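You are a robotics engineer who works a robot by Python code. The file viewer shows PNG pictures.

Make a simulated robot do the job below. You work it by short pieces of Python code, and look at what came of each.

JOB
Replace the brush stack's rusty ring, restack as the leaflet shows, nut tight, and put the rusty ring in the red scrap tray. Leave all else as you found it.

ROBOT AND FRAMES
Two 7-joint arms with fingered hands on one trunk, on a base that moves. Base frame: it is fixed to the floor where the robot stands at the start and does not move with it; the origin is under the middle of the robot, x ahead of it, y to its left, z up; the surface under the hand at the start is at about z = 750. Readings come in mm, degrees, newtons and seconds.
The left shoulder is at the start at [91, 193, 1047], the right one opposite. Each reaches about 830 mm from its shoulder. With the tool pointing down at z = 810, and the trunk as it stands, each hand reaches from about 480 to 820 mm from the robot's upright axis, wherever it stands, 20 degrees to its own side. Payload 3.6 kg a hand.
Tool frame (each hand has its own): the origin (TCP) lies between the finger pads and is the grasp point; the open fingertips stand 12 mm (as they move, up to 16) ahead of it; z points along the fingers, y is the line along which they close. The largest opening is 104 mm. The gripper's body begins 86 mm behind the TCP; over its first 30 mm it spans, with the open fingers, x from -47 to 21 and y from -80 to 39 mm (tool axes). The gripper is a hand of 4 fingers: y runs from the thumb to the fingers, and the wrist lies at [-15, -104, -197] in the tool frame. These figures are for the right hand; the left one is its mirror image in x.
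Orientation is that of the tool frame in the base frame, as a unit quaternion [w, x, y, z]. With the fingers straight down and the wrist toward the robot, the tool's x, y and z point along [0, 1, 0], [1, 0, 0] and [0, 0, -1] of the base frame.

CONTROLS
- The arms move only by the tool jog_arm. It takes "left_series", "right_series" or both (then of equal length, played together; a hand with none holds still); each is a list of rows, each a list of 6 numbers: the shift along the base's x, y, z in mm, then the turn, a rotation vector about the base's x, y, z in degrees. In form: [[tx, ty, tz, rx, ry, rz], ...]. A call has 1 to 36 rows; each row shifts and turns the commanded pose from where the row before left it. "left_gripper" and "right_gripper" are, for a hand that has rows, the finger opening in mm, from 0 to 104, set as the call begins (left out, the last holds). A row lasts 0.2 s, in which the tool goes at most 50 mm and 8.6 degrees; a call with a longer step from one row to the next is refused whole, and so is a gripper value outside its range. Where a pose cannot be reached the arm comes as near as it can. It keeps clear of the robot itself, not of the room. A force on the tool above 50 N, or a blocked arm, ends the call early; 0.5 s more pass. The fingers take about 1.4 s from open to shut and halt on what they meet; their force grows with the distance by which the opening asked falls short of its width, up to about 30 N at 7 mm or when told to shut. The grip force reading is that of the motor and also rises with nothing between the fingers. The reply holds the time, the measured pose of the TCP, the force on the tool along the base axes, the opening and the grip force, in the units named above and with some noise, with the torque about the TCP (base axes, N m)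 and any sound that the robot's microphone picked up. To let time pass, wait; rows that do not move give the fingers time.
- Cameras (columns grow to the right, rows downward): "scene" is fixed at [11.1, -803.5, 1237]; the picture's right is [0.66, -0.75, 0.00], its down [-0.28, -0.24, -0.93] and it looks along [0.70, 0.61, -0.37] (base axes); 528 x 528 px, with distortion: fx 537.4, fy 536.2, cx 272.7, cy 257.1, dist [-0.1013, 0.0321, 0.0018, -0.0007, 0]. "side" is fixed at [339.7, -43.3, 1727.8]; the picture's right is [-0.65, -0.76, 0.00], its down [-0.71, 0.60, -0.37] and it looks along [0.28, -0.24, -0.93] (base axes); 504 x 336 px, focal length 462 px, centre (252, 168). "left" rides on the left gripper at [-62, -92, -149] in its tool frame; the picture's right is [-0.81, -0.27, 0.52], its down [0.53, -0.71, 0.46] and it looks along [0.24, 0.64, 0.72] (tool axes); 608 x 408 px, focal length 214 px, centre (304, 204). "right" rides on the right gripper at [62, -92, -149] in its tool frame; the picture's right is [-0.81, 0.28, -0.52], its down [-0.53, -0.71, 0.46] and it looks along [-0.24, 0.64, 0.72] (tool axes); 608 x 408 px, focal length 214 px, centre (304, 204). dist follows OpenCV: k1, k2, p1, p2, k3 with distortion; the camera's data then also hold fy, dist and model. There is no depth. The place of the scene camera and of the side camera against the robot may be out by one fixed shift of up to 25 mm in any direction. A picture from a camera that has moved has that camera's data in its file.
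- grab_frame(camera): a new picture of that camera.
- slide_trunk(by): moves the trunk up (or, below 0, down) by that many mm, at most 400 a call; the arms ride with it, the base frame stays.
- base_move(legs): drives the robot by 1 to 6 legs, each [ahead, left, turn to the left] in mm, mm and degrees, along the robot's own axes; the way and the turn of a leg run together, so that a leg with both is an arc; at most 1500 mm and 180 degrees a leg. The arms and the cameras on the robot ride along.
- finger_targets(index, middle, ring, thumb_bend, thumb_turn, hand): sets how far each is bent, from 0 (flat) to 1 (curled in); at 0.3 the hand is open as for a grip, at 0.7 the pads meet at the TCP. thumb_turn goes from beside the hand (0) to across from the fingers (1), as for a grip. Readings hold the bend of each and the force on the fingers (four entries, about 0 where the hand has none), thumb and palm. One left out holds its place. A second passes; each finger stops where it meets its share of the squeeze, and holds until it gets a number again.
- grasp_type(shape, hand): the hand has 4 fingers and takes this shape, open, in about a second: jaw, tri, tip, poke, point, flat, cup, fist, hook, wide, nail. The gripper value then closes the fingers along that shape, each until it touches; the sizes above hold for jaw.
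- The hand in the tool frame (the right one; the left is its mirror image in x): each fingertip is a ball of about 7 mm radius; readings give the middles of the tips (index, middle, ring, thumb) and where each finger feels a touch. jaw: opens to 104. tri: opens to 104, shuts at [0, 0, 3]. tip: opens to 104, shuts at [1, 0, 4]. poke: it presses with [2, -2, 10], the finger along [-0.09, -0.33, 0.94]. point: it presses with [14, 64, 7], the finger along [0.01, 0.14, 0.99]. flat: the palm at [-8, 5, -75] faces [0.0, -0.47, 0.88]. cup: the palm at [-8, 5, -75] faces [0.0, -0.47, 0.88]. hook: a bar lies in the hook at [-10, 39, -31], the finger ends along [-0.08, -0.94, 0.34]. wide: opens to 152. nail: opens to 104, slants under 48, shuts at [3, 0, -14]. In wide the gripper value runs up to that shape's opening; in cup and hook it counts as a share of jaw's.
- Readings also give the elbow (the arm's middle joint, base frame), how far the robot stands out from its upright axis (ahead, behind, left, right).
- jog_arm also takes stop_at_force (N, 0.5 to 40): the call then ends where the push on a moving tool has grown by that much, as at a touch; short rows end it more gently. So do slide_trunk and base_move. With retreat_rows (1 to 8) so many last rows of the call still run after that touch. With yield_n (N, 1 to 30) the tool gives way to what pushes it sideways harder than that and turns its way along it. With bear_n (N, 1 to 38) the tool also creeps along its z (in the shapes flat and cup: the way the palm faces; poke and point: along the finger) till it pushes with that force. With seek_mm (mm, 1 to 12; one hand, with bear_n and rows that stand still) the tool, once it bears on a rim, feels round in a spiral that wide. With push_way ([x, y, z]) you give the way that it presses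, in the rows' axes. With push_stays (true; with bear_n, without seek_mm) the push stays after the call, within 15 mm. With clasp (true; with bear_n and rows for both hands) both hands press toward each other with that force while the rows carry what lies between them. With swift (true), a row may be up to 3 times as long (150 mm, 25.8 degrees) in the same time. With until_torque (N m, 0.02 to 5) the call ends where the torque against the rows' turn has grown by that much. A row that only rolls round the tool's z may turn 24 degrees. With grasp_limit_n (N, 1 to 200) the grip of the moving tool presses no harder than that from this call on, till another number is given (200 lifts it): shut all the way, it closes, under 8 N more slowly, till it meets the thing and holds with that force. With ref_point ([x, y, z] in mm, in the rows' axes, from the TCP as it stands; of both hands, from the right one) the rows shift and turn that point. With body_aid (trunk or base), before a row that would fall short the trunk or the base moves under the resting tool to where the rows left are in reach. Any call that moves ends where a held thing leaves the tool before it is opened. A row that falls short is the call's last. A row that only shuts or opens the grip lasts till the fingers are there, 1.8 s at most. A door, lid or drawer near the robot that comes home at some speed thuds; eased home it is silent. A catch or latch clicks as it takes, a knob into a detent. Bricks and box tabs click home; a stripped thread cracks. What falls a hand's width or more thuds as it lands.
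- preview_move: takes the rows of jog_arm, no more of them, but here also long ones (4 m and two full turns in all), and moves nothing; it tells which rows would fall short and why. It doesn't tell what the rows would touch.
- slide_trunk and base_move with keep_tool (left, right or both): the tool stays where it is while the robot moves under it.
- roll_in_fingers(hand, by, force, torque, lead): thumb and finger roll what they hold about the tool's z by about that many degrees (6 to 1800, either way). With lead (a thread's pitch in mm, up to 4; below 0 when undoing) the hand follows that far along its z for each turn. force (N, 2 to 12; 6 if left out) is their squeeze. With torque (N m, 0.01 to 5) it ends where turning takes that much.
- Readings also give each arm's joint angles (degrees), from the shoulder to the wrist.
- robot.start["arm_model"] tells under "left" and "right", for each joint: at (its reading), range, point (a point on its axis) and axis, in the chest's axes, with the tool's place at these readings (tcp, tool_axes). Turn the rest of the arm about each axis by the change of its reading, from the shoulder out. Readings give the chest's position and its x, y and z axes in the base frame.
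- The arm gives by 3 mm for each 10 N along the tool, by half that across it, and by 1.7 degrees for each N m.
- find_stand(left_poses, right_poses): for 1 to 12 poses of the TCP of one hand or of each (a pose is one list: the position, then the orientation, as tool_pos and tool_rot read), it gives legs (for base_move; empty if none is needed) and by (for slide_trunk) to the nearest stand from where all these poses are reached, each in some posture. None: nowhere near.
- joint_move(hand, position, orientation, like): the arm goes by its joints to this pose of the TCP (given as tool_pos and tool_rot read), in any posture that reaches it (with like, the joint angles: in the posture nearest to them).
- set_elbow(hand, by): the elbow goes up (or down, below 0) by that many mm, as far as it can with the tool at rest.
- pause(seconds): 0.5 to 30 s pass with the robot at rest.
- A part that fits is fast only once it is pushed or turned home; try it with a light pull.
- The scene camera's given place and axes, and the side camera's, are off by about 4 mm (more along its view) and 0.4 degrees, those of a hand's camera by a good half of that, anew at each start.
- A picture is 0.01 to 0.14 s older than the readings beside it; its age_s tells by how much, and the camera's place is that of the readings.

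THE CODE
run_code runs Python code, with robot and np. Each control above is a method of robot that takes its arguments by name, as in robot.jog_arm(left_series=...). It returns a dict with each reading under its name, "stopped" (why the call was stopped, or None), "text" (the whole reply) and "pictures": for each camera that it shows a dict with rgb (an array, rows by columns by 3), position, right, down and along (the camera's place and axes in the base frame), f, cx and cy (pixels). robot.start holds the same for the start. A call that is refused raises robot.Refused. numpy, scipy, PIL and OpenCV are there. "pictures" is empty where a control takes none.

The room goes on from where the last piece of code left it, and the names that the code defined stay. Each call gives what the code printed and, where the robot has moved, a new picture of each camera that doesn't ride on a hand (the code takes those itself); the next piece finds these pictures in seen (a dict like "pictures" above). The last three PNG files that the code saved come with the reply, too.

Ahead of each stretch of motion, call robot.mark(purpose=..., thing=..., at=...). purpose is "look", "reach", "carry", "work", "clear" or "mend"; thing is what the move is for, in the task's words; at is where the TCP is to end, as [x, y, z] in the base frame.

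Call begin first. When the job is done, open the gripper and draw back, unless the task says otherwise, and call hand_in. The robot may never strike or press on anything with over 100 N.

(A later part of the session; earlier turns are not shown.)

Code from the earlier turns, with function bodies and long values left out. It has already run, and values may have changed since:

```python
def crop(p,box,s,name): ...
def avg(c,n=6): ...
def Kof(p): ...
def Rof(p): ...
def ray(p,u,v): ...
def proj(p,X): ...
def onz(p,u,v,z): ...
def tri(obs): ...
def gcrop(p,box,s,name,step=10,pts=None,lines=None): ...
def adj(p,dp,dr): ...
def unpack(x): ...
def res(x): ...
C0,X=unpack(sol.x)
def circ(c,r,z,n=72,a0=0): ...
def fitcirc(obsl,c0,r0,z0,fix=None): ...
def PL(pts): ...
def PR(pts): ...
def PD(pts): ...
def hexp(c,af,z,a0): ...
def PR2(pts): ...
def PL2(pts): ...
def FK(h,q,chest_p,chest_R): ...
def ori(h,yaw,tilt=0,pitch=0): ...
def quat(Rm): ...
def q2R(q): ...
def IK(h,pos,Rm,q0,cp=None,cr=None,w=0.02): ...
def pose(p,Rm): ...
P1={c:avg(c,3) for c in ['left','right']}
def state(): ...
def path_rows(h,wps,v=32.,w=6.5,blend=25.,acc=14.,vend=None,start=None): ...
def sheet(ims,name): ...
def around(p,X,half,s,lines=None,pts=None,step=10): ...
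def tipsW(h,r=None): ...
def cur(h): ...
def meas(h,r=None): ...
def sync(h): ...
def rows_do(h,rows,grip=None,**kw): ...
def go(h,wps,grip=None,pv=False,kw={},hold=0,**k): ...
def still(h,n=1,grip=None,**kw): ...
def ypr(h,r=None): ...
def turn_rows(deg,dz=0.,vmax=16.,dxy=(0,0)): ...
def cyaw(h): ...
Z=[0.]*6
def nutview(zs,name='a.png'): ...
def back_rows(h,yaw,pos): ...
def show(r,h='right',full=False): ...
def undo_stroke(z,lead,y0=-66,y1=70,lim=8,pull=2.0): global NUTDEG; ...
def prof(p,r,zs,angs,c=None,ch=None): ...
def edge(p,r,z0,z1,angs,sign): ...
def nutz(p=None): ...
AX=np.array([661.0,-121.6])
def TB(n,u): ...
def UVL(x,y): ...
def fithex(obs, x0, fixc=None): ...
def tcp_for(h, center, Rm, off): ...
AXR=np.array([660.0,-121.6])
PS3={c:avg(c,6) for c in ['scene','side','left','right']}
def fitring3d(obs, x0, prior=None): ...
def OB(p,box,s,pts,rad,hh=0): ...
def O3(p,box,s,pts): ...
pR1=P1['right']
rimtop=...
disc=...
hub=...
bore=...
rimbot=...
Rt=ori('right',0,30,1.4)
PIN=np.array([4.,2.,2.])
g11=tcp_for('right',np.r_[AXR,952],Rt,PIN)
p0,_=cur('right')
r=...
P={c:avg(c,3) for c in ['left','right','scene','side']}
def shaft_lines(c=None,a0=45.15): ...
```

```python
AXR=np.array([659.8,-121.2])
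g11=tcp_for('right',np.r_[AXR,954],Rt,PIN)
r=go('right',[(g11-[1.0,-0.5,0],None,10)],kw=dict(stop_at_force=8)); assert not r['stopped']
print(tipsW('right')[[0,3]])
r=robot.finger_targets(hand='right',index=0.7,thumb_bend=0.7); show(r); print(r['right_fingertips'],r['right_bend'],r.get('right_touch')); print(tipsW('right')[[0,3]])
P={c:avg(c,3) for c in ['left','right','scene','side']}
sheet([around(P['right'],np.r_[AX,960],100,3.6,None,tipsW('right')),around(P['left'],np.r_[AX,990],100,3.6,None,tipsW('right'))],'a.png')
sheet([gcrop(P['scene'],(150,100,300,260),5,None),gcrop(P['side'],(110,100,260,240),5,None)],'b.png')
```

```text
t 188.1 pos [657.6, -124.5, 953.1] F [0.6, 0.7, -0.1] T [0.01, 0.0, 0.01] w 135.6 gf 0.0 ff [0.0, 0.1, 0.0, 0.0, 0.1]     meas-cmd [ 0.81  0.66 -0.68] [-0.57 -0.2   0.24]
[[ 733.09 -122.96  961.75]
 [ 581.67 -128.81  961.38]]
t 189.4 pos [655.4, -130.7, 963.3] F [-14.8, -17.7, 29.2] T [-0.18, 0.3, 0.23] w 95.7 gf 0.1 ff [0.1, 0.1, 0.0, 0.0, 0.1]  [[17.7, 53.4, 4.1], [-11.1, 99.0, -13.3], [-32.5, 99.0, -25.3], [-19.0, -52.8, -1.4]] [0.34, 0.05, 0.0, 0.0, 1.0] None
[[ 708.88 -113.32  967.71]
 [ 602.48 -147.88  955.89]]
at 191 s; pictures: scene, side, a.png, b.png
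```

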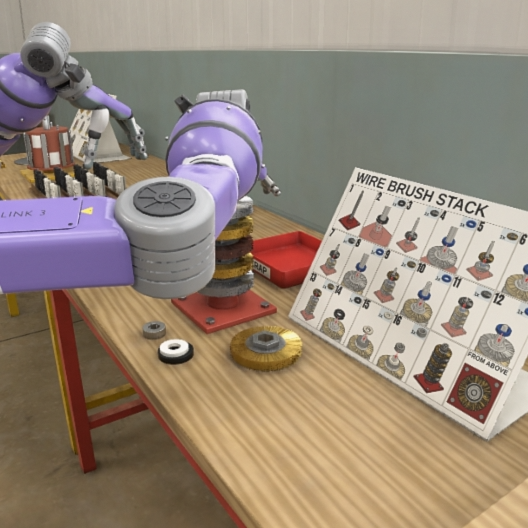

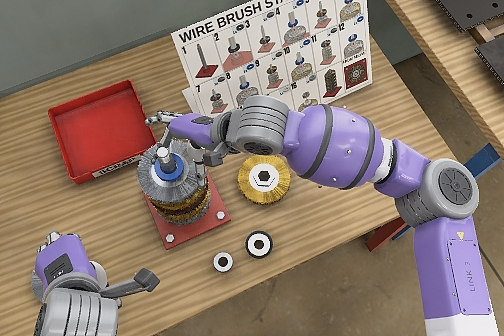

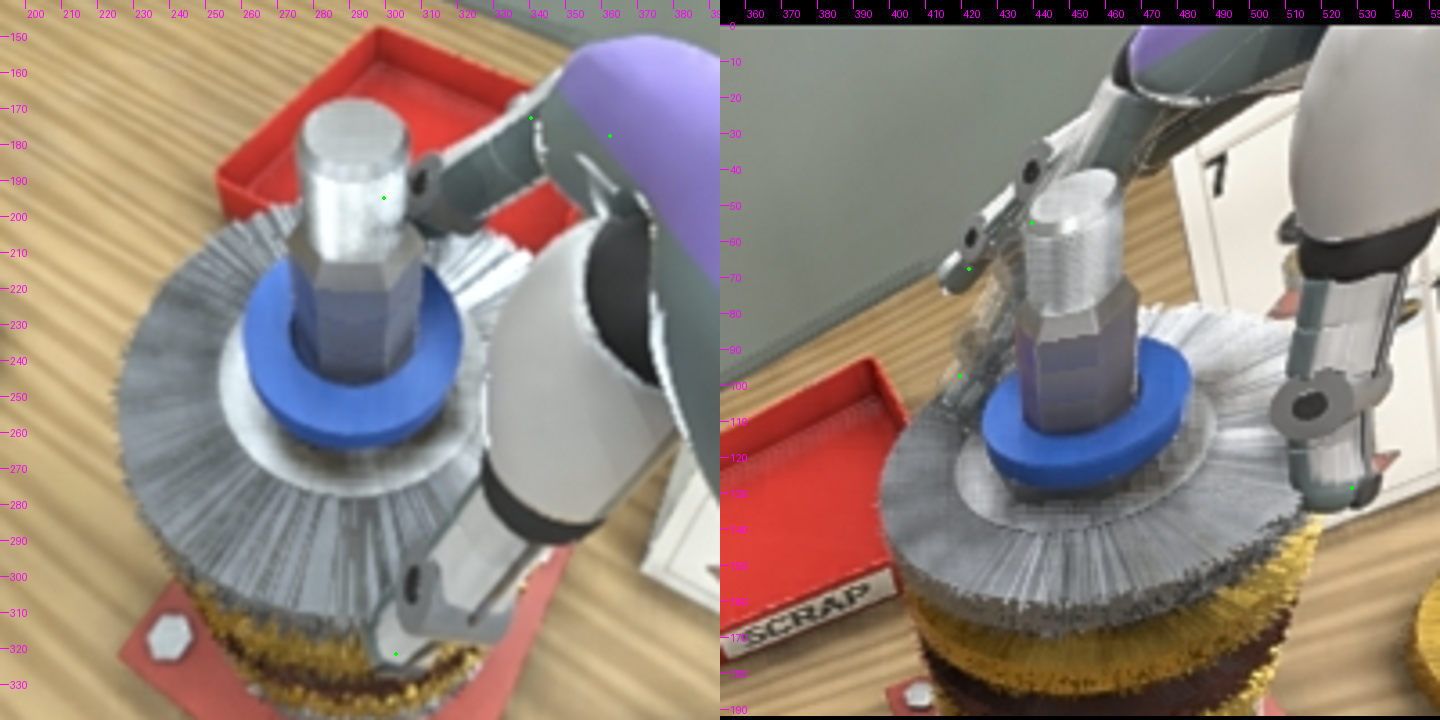

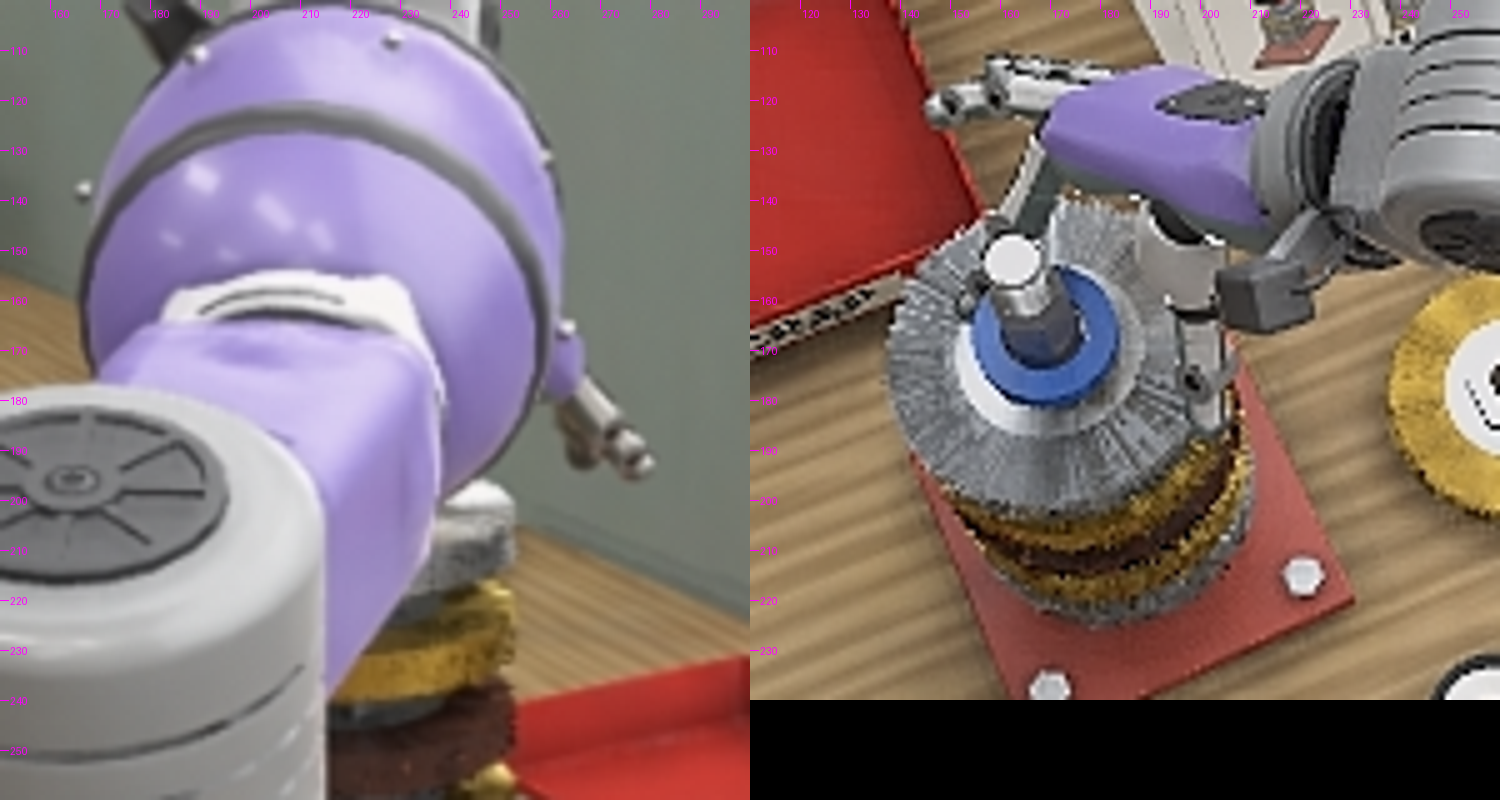

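```python
robot.mark(purpose='mend',thing='steel ring with its spacer',at=g11.tolist())
r=rows_do('right',[[0,0,3,0,0,0],Z,Z,Z,Z,Z],grip=137); print(r['right_fingertips'],r['right_bend'],r['right_shape'])
P={c:avg(c,3) for c in ['left','right','scene','side']}
pR=P['right']; tp,tR=meas('right')
def tool2w(X): return tp+np.atleast_2d(X)@tR.T
ims=[]
for th,e in [(22,4),(26,2)]:
    n=np.array([np.sin(np.radians(th)),0,-np.cos(np.radians(th))]); a=np.array([np.cos(np.radians(th)),0,np.sin(np.radians(th))])
    ls=[tool2w(np.array([e,2,2])+hh*n+13.5*(np.outer(np.cos(np.linspace(0,6.29,40)),a)+np.outer(np.sin(np.linspace(0,6.29,40)),[0,1,0]))) for hh in (40,70,85,100,115)]
    ims.append(gcrop(pR,(240,90,420,290),4,None,lines=[proj(pR,l) for l in ls]))
sheet(ims,'a.png')
sheet([gcrop(P['left'],(380,0,580,170),4,None),gcrop(P['side'],(130,100,240,210),6,None)],'b.png')
```

```text
t 193.0 pos [656.9, -124.3, 954.9] F [-0.7, 0.4, 0.8] T [0.0, 0.01, 0.0] w 144.6 gf 0.0 ff [0.0, 0.0, 0.0, 0.0, 0.0]     meas-cmd [ 0.11  0.86 -1.88] [-0.26 -0.01  0.12]
[[0.4, 73.7, -8.3], [-10.5, 79.3, -9.8], [-27.0, 79.4, -12.9], [0.0, -83.3, -15.5]] [0.21, 0.19, 0.16, 0.0, 1.0] wide
at 194 s; pictures: scene, side, a.png, b.png
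```

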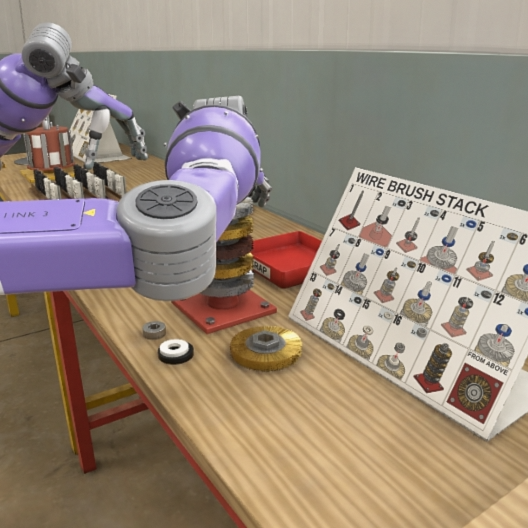

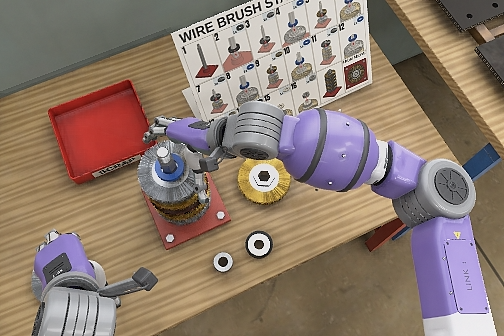

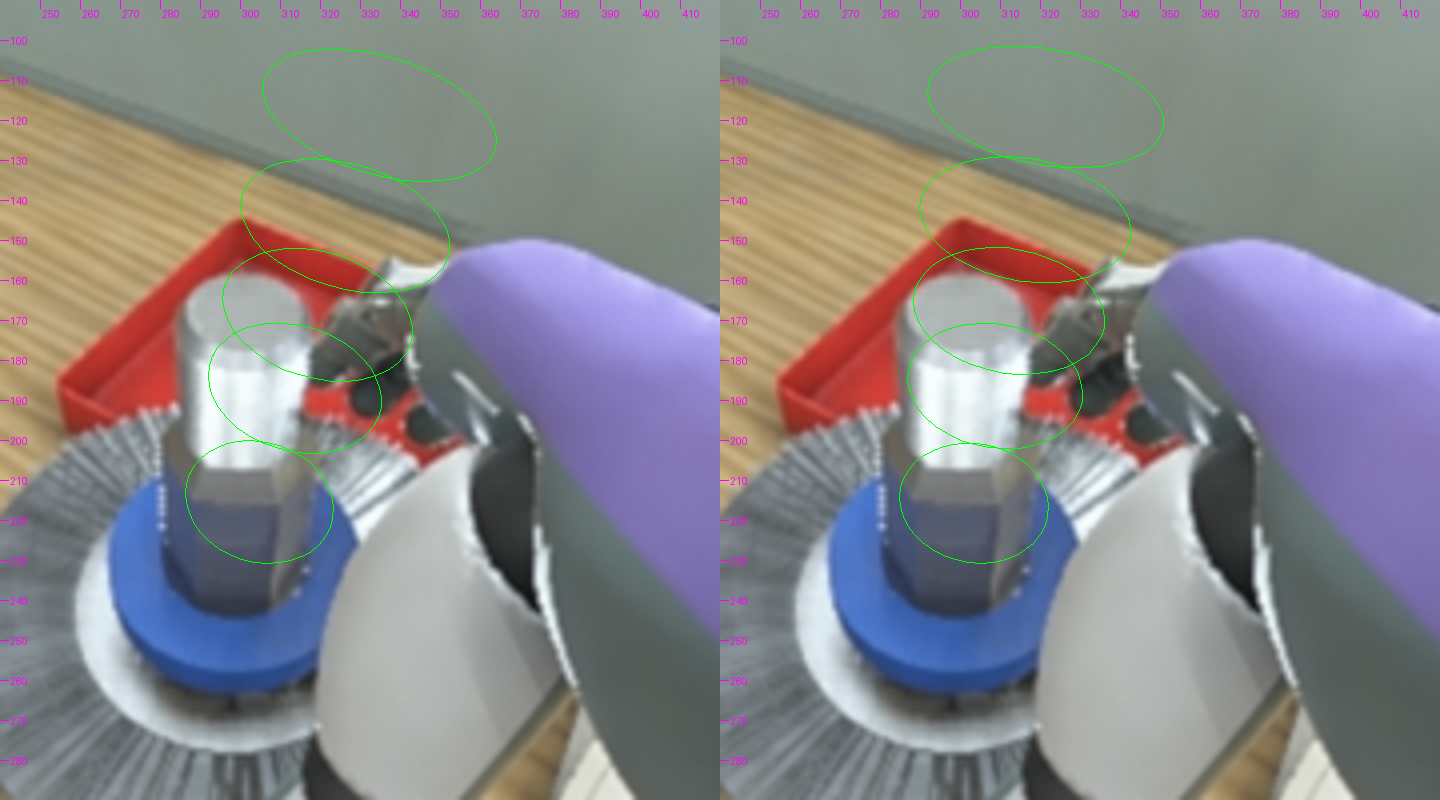

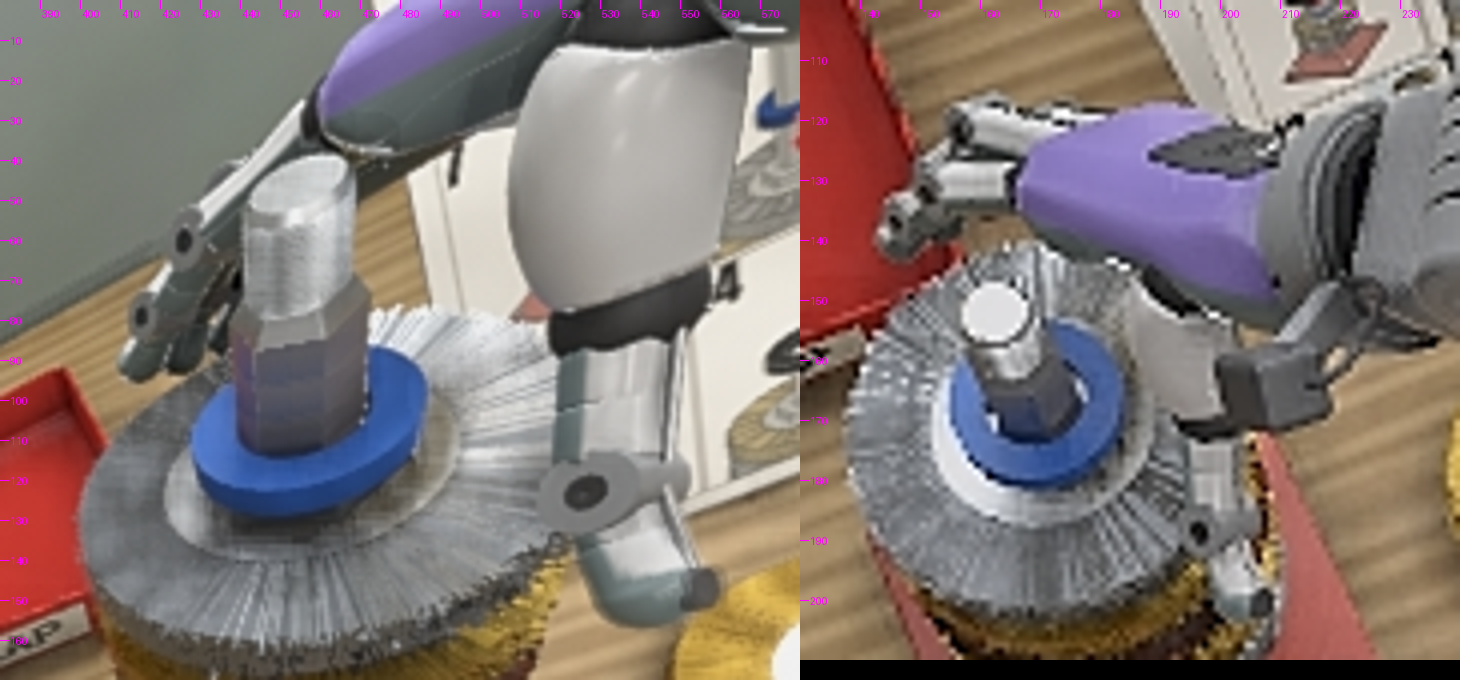

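```python
Rt=ori('right',0,21,-2.4); PIN=np.array([4.,3.,2.])
g11=tcp_for('right',np.r_[AXR,956.0],Rt,PIN); print(g11)
r=go('right',[(g11+[0,-0.7,1.0],Rt,8)],hold=2,kw=dict(stop_at_force=8)); assert not r['stopped']
print(r['right_fingertips']); print(tipsW('right'))
r=still('right',3,grip=96,grasp_limit_n=200); print(r['right_fingertips'],r['right_bend'],r.get('right_touch')); print(tipsW('right'))
P={c:avg(c,3) for c in ['left','right','scene','side']}
sheet([around(P['right'],np.r_[AX,960],100,3.6,None,tipsW('right')),around(P['left'],np.r_[AX,990],100,3.6,None,tipsW('right'))],'a.png')
```

```text
[ 656.78 -125.65  956.31]
t 195.6 pos [657.8, -126.5, 956.1] F [-0.1, -0.8, 1.1] T [0.01, 0.0, 0.0] w 138.1 gf 0.1 ff [0.0, 0.0, 0.0, 0.1, 0.1]     meas-cmd [ 1.02 -0.15 -1.21] [-0.31  0.07  0.14]
[[5.4, 75.3, -7.9], [-10.0, 75.7, -7.4], [-27.8, 76.0, -10.3], [0.0, -77.1, -9.1]]
[[ 732.65 -124.04  968.46]
 [ 733.33 -138.27  962.57]
 [ 733.82 -155.95  959.01]
 [ 580.43 -129.92  961.47]]
t 197.1 pos [656.7, -128.0, 958.3] F [0.3, -1.2, 3.9] T [0.01, -0.17, -0.04] w 107.8 gf 30.1 ff [19.8, 9.2, 0.3, 28.4, 0.0]     meas-cmd [-0.08 -1.65  0.99] [-0.14 -0.22 -0.08]
[[6.2, 59.1, 2.1], [-11.1, 58.2, 4.2], [-27.9, 53.8, -0.8], [1.1, -60.6, -0.3]] [0.29, 0.3, 0.35, 0.38, 0.97] [[6.5, 57.2, 1.9], [-11.0, 56.0, 3.9], [-24.2, 48.4, 1.8], [1.4, -56.8, -4.2]]
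[[ 715.73 -121.53  961.25]
 [ 715.19 -136.95  953.09]
 [ 710.83 -154.42  951.59]
 [ 596.13 -127.    956.2 ]]
at 197 s; pictures: scene, side, a.png
```

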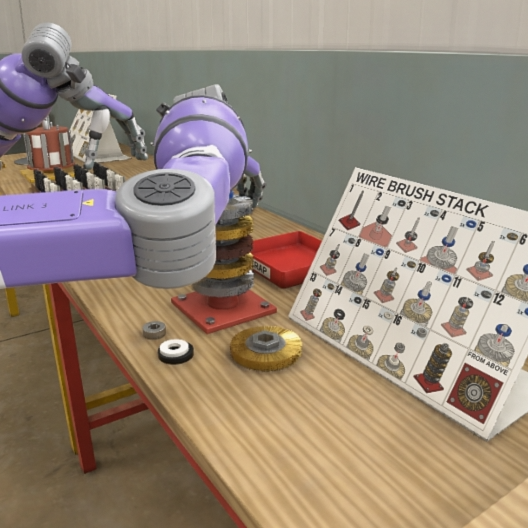

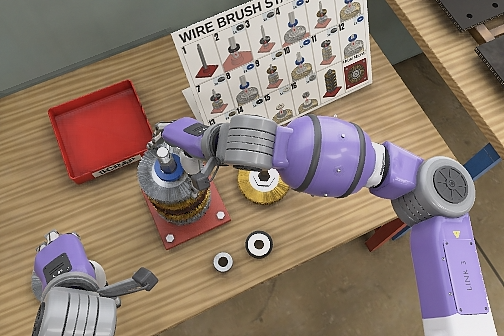

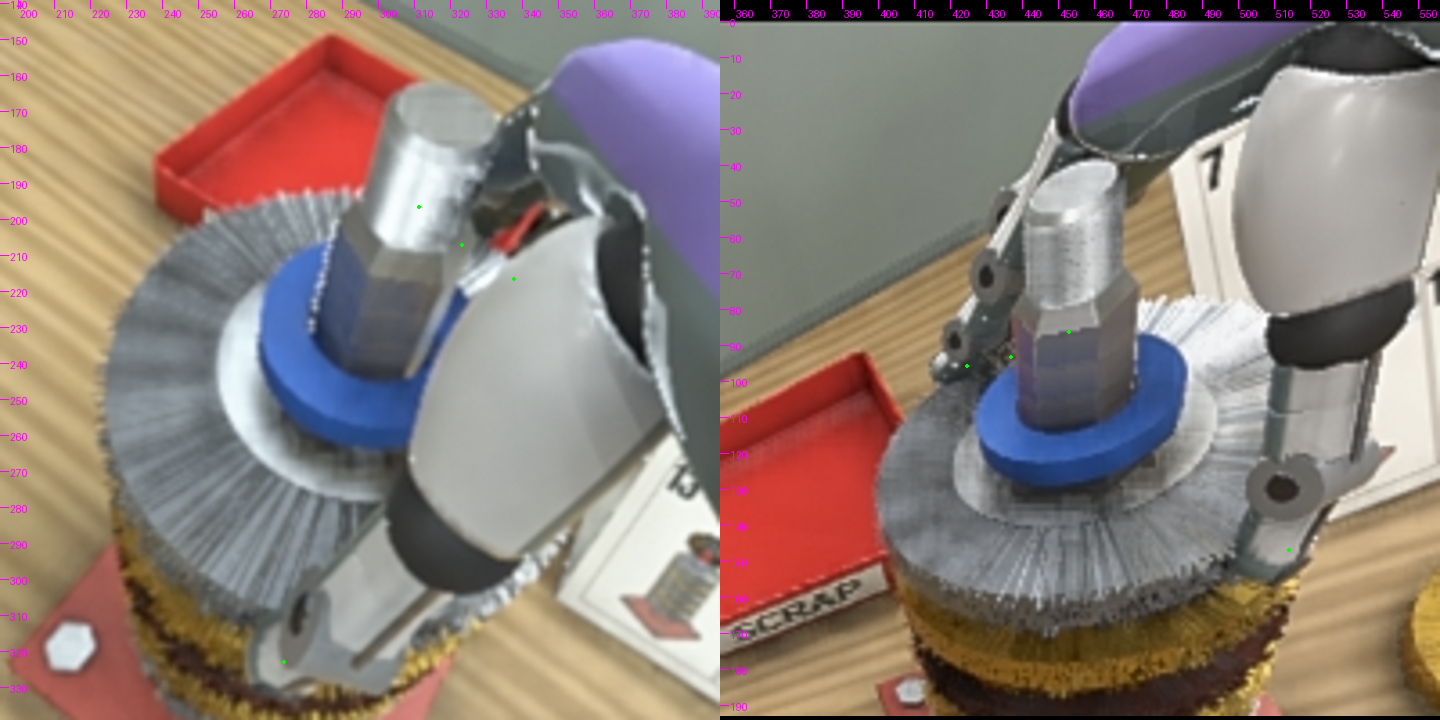

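```python
G11=(cur('right'),meas('right'),r['right_fingertips'])
R11P=TB(-30,-310)
robot.mark(purpose='carry',thing='steel ring with its spacer',at=[*R11P,765])
p0,_=cur('right')
r=go('right',[(p0+[0,0,80],None,10)],kw=dict(stop_at_force=16),vend=6); 
print(r['right_fingertips'],r.get('right_touch'))
P={c:avg(c,3) for c in ['left','right','scene','side']}
sheet([around(P['right'],np.r_[AX,1035],100,3.6,None,tipsW('right')),around(P['left'],np.r_[AX,1010],100,3.6,None,tipsW('right'))],'a.png')
gcrop(P['scene'],(170,100,280,240),7,'b.png')
```

```text
t 198.8 pos [659.1, -125.0, 981.7] F [-0.4, 0.2, -0.3] T [0.03, 0.05, 0.03] w 95.4 gf 29.6 ff [0.0, 0.1, 0.0, 0.1, 0.0] ['stopped in row 4 (right hand): the held thing left the tool; the commanded pose is now the measured one']    meas-cmd [0. 0. 0.] [0. 0. 0.]
[[5.6, 47.8, 6.0], [-11.3, 52.4, 3.8], [-27.3, 55.2, -0.7], [0.0, -48.1, 4.9]] None
at 199 s; pictures: scene, side, a.png, b.png
```

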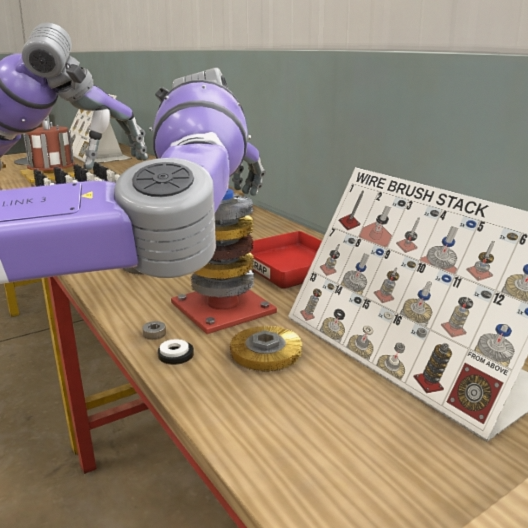

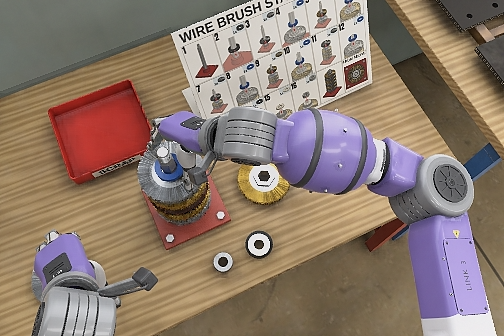

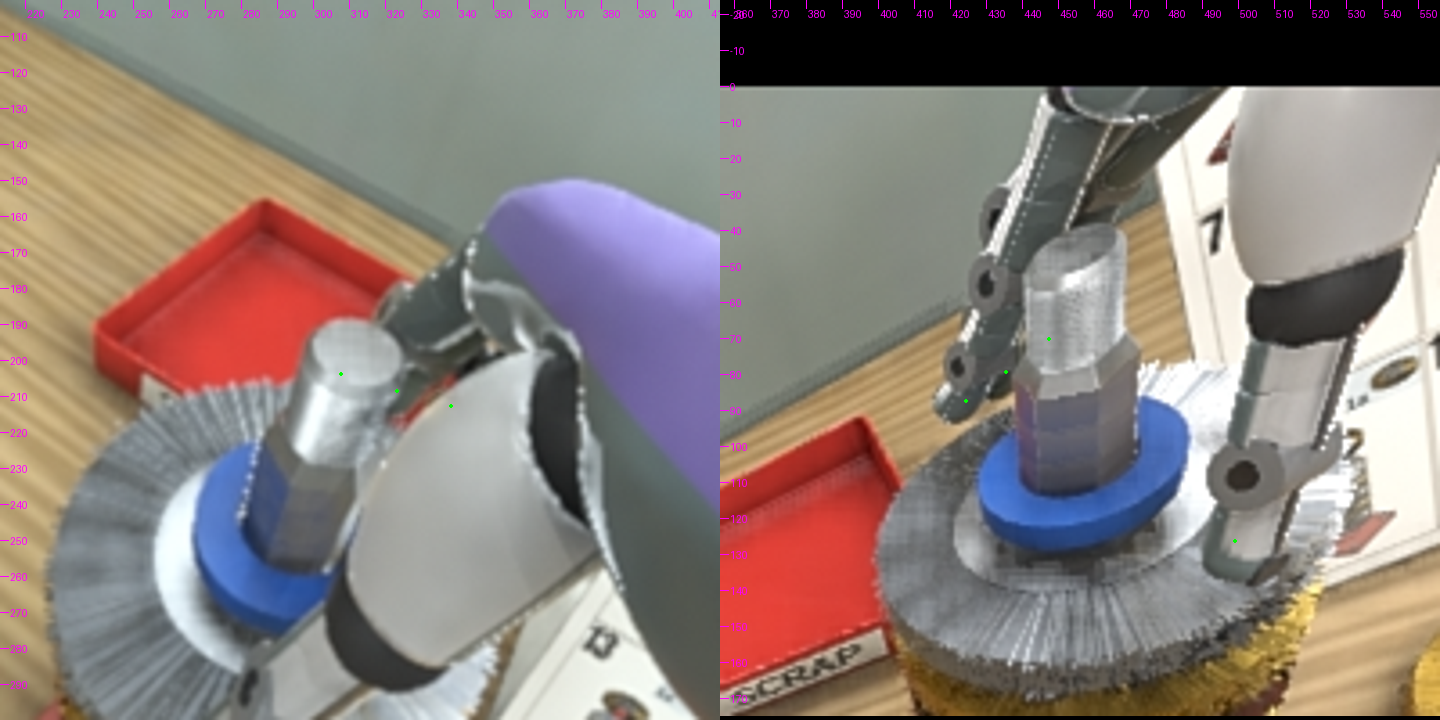

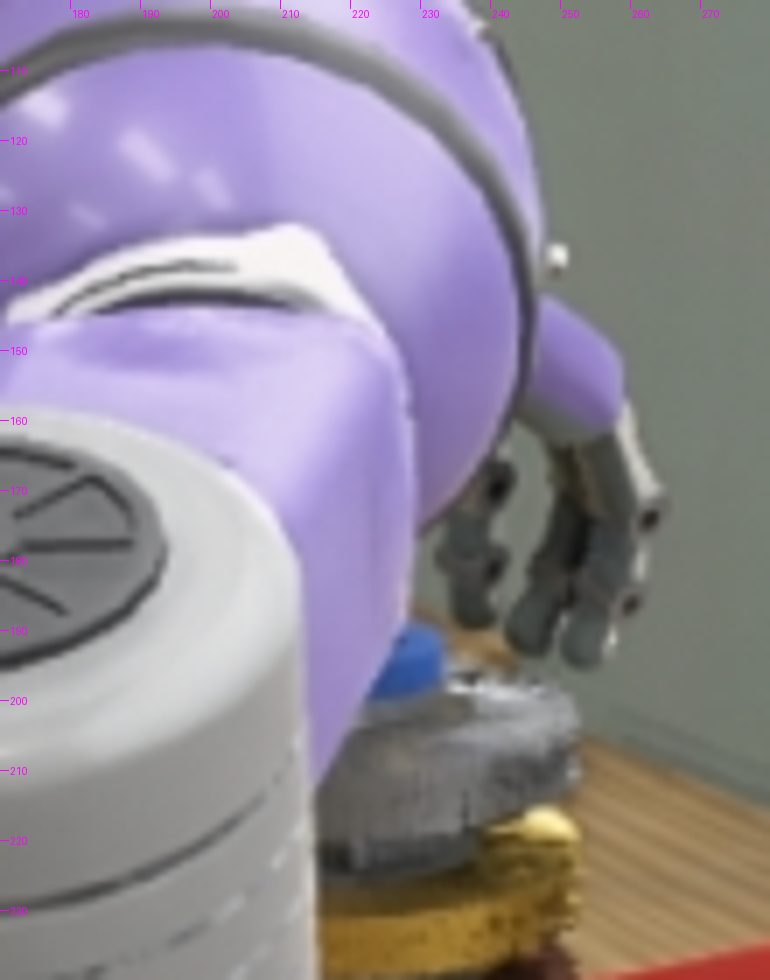

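```python
robot.mark(purpose='mend',thing='steel ring with its spacer',at=[657,-125,949])
Rt=ori('right',0,21,-0.5); PIN=np.array([3.,3.,2.])
g11=tcp_for('right',np.r_[AXR,948.0],Rt,PIN); print(g11)
r=rows_do('right',[Z,Z,Z]+path_rows('right',[(np.r_[g11[:2],972],Rt),(g11,None,8)],blend=3,v=10)+[Z],grip=137); assert not r['stopped']
print(r['right_fingertips']); print(tipsW('right'))
r=still('right',3,grip=0,grasp_limit_n=200); print(r['right_fingertips'],r['right_bend'],r.get('right_touch')); print(tipsW('right'))
G11=(cur('right'),meas('right'),r['right_fingertips'])
robot.mark(purpose='carry',thing='steel ring with its spacer',at=[*R11P,765])
r=rows_do('right',[[0,0,d,0,0,0] for d in (1.5,2.5,3,4,4,3)]); print(r['right_fingertips'],r.get('right_touch')); print(tipsW('right'))
P={c:avg(c,3) for c in ['left','right','scene','side']}
sheet([around(P['right'],np.r_[AX,970],100,3.6,None,tipsW('right')),around(P['left'],np.r_[AX,990],100,3.6,None,tipsW('right'))],'a.png')
gcrop(P['scene'],(170,130,290,250),7,'b.png')
```

```text
[ 656.79 -124.72  948.77]
t 201.4 pos [654.3, -125.2, 947.7] F [-0.5, 0.1, 0.0] T [-0.01, -0.01, -0.03] w 139.3 gf 0.1 ff [0.0, 0.1, 0.1, 0.1, 0.0]     meas-cmd [-2.49 -0.48 -1.07] [-0.06 -0.1   0.14]
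[[6.0, 74.7, -8.3], [-11.0, 75.2, -6.4], [-28.3, 75.8, -9.8], [0.1, -75.9, -8.9]]
[[ 728.89 -122.38  958.38]
 [ 729.5  -137.58  950.54]
 [ 730.18 -154.95  947.54]
 [ 578.32 -128.47  955.25]]
t 203.9 pos [653.5, -125.3, 951.4] F [-3.9, -1.7, 4.9] T [-0.01, 0.03, -0.05] w 101.5 gf 30.1 ff [19.2, 8.4, 1.1, 32.8, 0.0]     meas-cmd [-3.29 -0.58  2.63] [-0.06 -0.1   0.14]
[[7.2, 62.5, -1.0], [-12.2, 61.7, 2.1], [-28.3, 58.5, 0.5], [0.9, -55.4, 1.8]] [0.29, 0.29, 0.31, 0.39, 0.97] [[7.4, 62.7, -8.6], [-11.0, 61.0, 1.9], [-24.6, 54.2, -0.7], [0.8, -52.8, -9.9]]
[[ 715.94 -118.78  955.56]
 [ 715.29 -135.8   945.73]
 [ 712.17 -151.41  941.44]
 [ 598.11 -123.95  949.46]]
t 205.4 pos [653.2, -126.3, 960.3] F [-6.3, -1.0, -6.8] T [0.01, -0.06, -0.02] w 102.7 gf 29.9 ff [18.7, 8.9, 3.0, 36.7, 0.0]     meas-cmd [-3.59 -1.58 -6.47] [-0.22  0.22  0.19]
[[6.4, 63.7, -0.3], [-11.7, 62.7, 1.9], [-28.3, 58.5, 0.5], [-0.1, -55.3, 1.5]] [[6.6, 62.0, -8.1], [-11.4, 61.0, 0.7], [-24.7, 53.8, -1.2], [0.7, -52.4, -11.6]]
[[ 716.87 -120.21  963.17]
 [ 715.96 -136.35  954.68]
 [ 711.84 -152.38  950.08]
 [ 597.91 -126.05  958.59]]
at 205 s; pictures: scene, side, a.png, b.png
```

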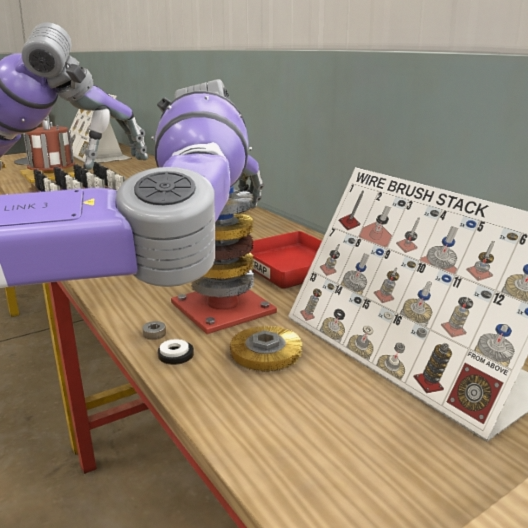

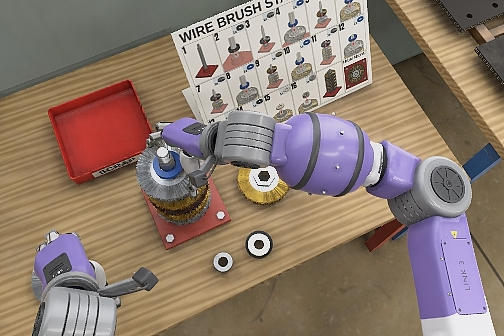

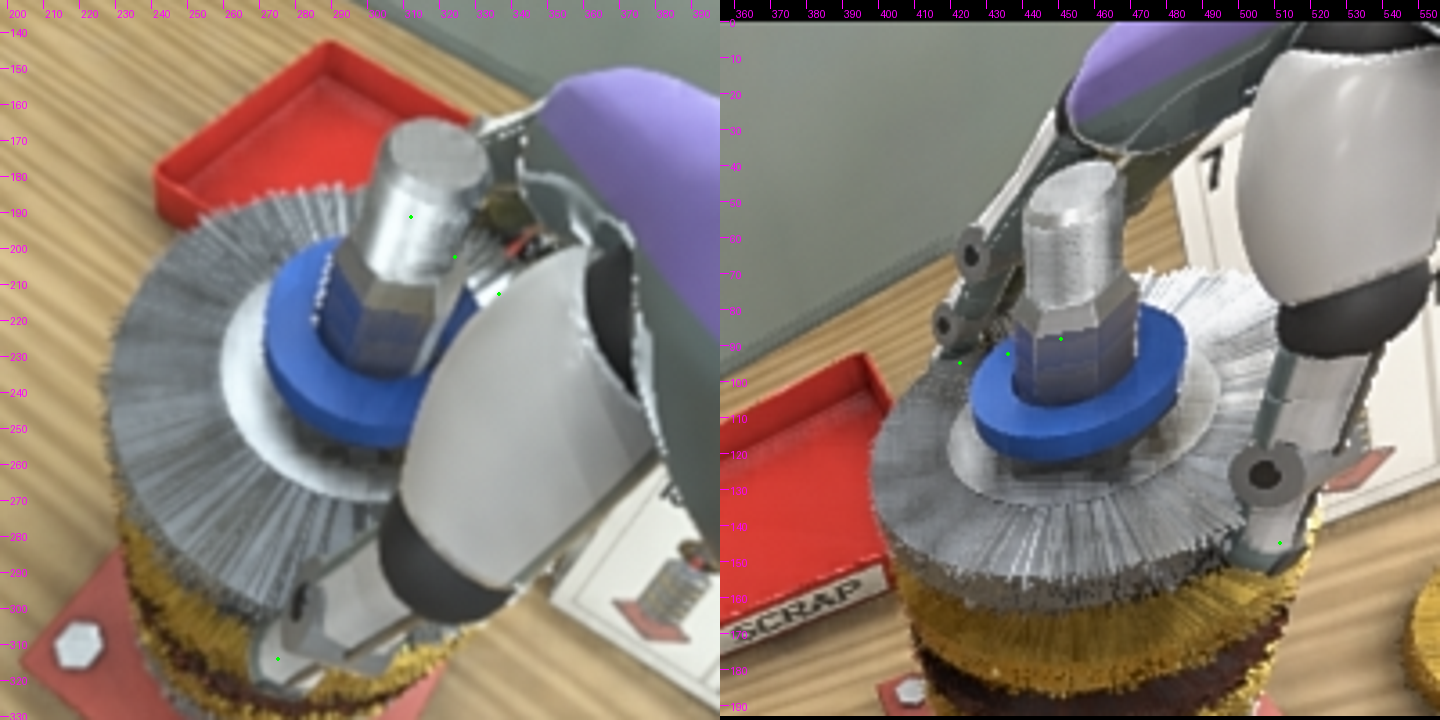

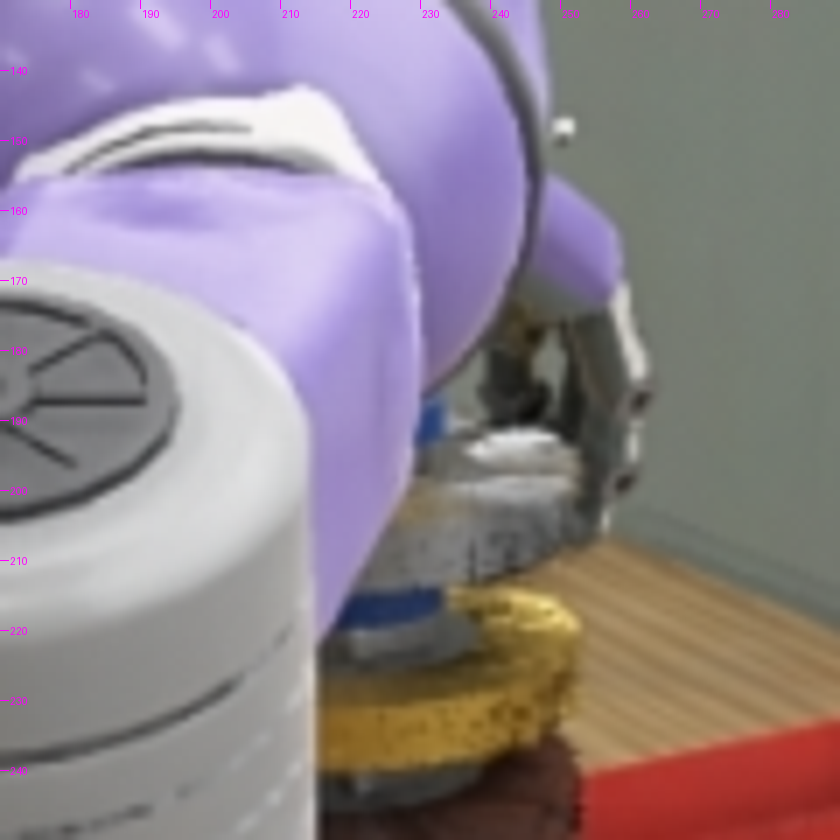

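```python
p0,_=cur('right')
r=go('right',[(p0+[-3,-0.3,8],None,6),(p0+[-3,-0.3,68],None,10)],blend=4,kw=dict(stop_at_force=14),vend=6); 
print(r['right_fingertips'],r.get('right_touch'))
P={c:avg(c,3) for c in ['left','right','scene','side']}
sheet([around(P['right'],np.r_[AX,1035],100,3.6,None,tipsW('right')),around(P['left'],np.r_[AX,1010],100,3.6,None,tipsW('right'))],'a.png')
gcrop(P['scene'],(170,100,290,240),7,'b.png')
```

```text
t 208.6 pos [653.6, -126.1, 1033.6] F [0.3, 1.0, -4.2] T [0.01, 0.04, 0.02] w 102.1 gf 30.3 ff [19.5, 9.5, 3.6, 32.2, 0.0]     meas-cmd [-0.19 -1.08 -1.17] [-0.06  0.09  0.01]
[[6.6, 64.0, -0.7], [-11.7, 62.7, 1.9], [-28.3, 58.5, 0.5], [-0.6, -53.7, 1.8]] [[7.4, 63.2, -7.6], [-11.2, 62.2, 2.4], [-24.4, 53.5, -1.3], [0.4, -50.5, -9.7]]
at 209 s; pictures: scene, side, a.png, b.png
```

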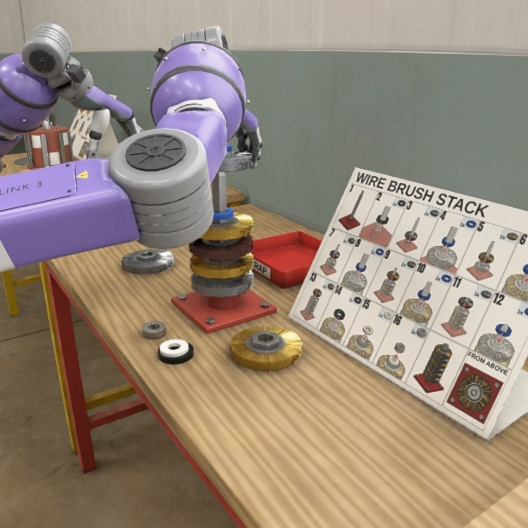

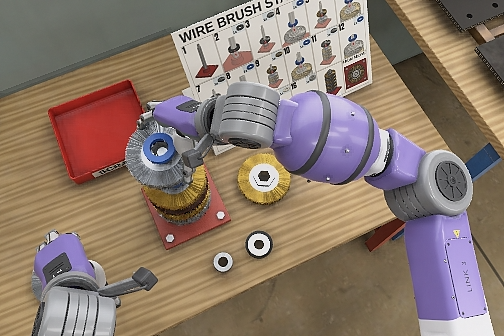

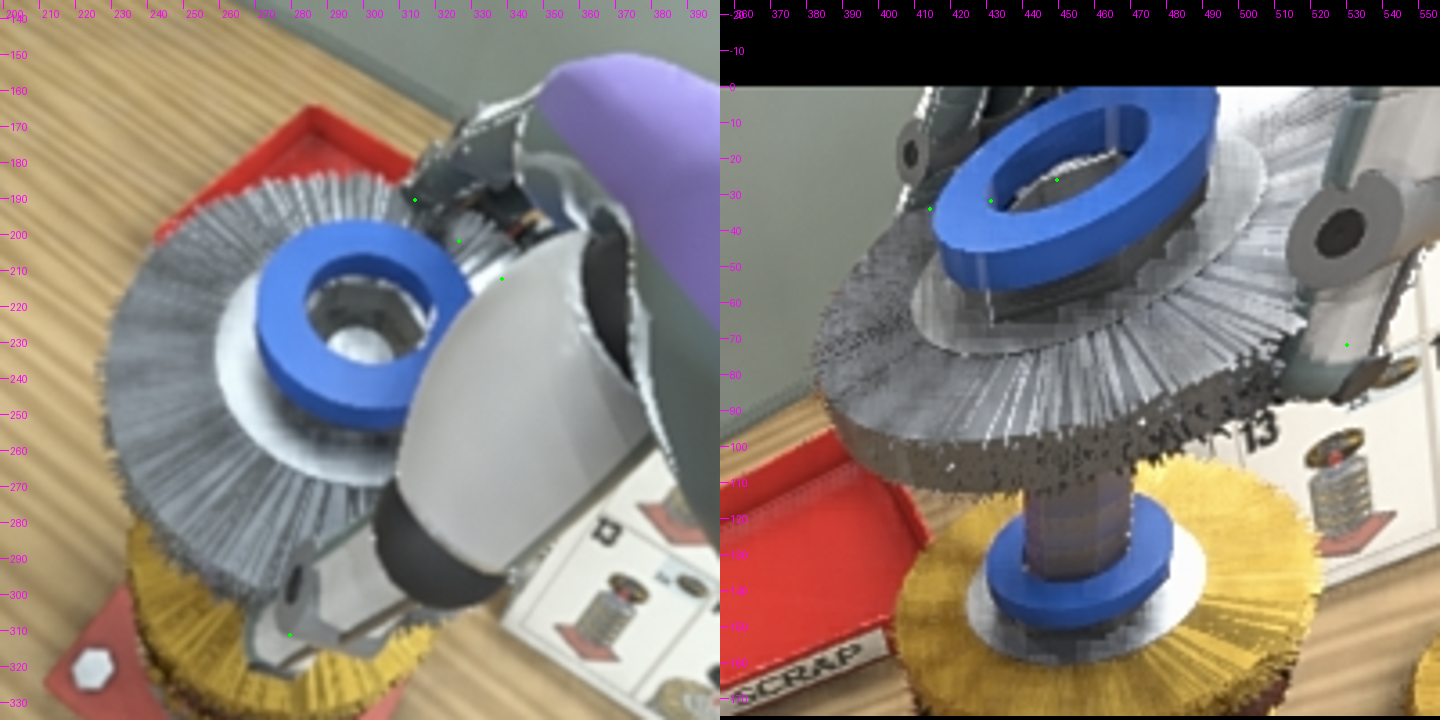

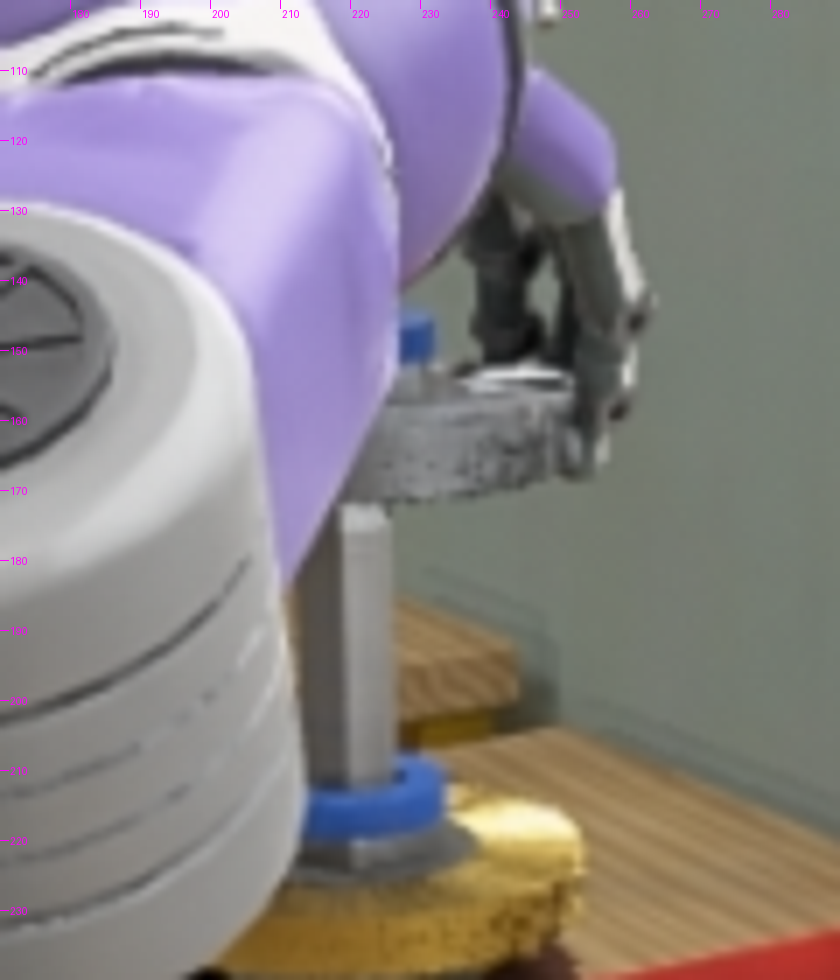

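```python
sd=dict(C0['side']); sd['rgb']=P['side']['rgb']
def blobc(p,X,half,mask_fn):
    u,v=proj(p,X)[0]; u0,v0=int(u-half),int(v-half); im=p['rgb'][v0:v0+2*half,u0:u0+2*half].astype(float); m=mask_fn(im)
    ys,xs=np.nonzero(m); return u0+xs.mean()+.5,v0+ys.mean()+.5
u,v=blobc(sd,np.r_[594.7,-289.7,776],8,lambda im: im.mean(2)<130); print(u,v,onz(sd,u,v,776.5))
sd2=dict(C0['side']); sd2['rgb']=PS3['side']['rgb']; print('shaft top by side cam',onz(sd2,162.4,151.6,1038.6), 'bolts',onz(sd2,170,238.1,765),onz(sd2,220.7,215.3,765))
sheet([around(sd,np.r_[594.7,-289.7,776],32,10,[circ([594.7,-289.7],14,776.5,6,45),circ([594.7,-289.7],57.5,768)])],'a.png')
```

```text
264.0353535353535 176.17676767676767 [ 595.49 -288.94  776.5 ]
shaft top by side cam [ 662.69 -122.08 1038.6 ] bolts [620.02 -51.07 765.  ] [ 590.33 -163.15  765.  ]
at 209 s; pictures: a.png
```

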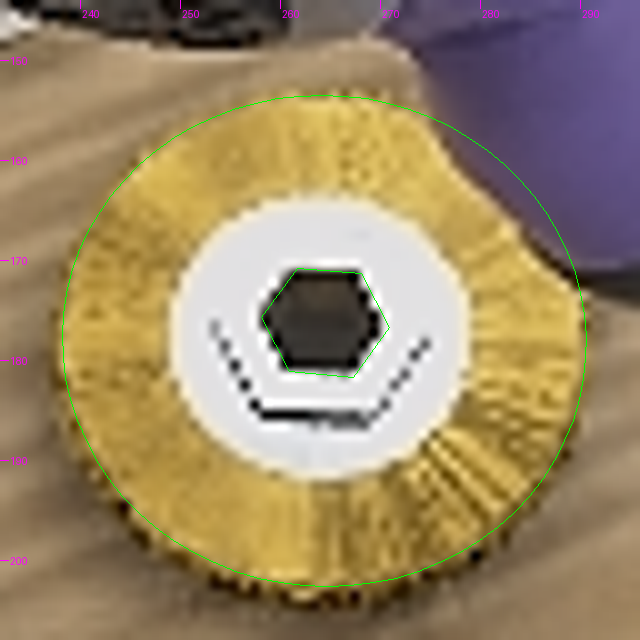

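```python
R13C=np.array([593.5,-288.5]); R11P=R13C+[7,-3.8]
OFF11=AXR-meas('right')[0][:2]; print(OFF11)
robot.mark(purpose='carry',thing='steel ring with its spacer',at=[*(R11P-OFF11),784])
p0,_=cur('right'); t=R11P-OFF11
r=go('right',[(p0+[0,0,36],None,12),(np.r_[p0[:2]+[-15,-50],1076],None),(np.r_[t,1050],None),(np.r_[t,798],None)],pv=True,blend=16,acc=9); assert not r['stopped']
P={c:avg(c,2) for c in ['right','scene','side']}
r=rows_do('right',[[0,0,-3,0,0,0]]*2+[[0,0,-1.5,0,0,0]]*10,stop_at_force=4); print(r['stopped'],tipsW('right'),r.get('right_touch'))
PS4={c:avg(c,4) for c in ['scene','side','left','right']}
sheet([around(PS4['right'],np.r_[R11P,790],100,3.6),gcrop(PS4['scene'],(210,280,330,385),7,None)],'a.png')
```

```text
[6.2 4.9]
19 rows; every row is in reach
t 212.9 pos [593.9, -299.9, 795.8] F [0.3, -0.5, -4.2] T [-0.03, 0.03, 0.0] w 102.1 gf 29.9 ff [21.5, 9.4, 3.4, 33.1, 0.0]     meas-cmd [-0.4 -2.7 -2.2] [-0.06  0.09  0.01]
t 215.1 pos [593.5, -298.1, 785.8] F [0.2, -0.5, -2.9] T [0.02, 0.03, 0.02] w 102.2 gf 30.0 ff [22.3, 9.5, 3.7, 33.9, 0.1] ["stopped in row 9 (right hand): the force on the tool changed by as much as was asked; the commanded pose now lies on the row's line, as far along as the tool got"]    meas-cmd [0. 0. 0.] [0. 0. 0.]
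stopped in row 9 (right hand): the force on the tool changed by as much as was asked; the commanded pose now lies on the row's line, as far along as the tool got [[ 657.47 -292.09  789.29]
 [ 656.26 -308.25  780.31]
 [ 651.21 -322.52  775.56]
 [ 539.81 -296.22  783.9 ]] [[6.2, 62.5, -6.9], [-10.8, 61.6, 2.0], [-25.3, 54.1, -0.2], [1.5, -50.6, -9.6]]
at 215 s; pictures: scene, side, a.png
```

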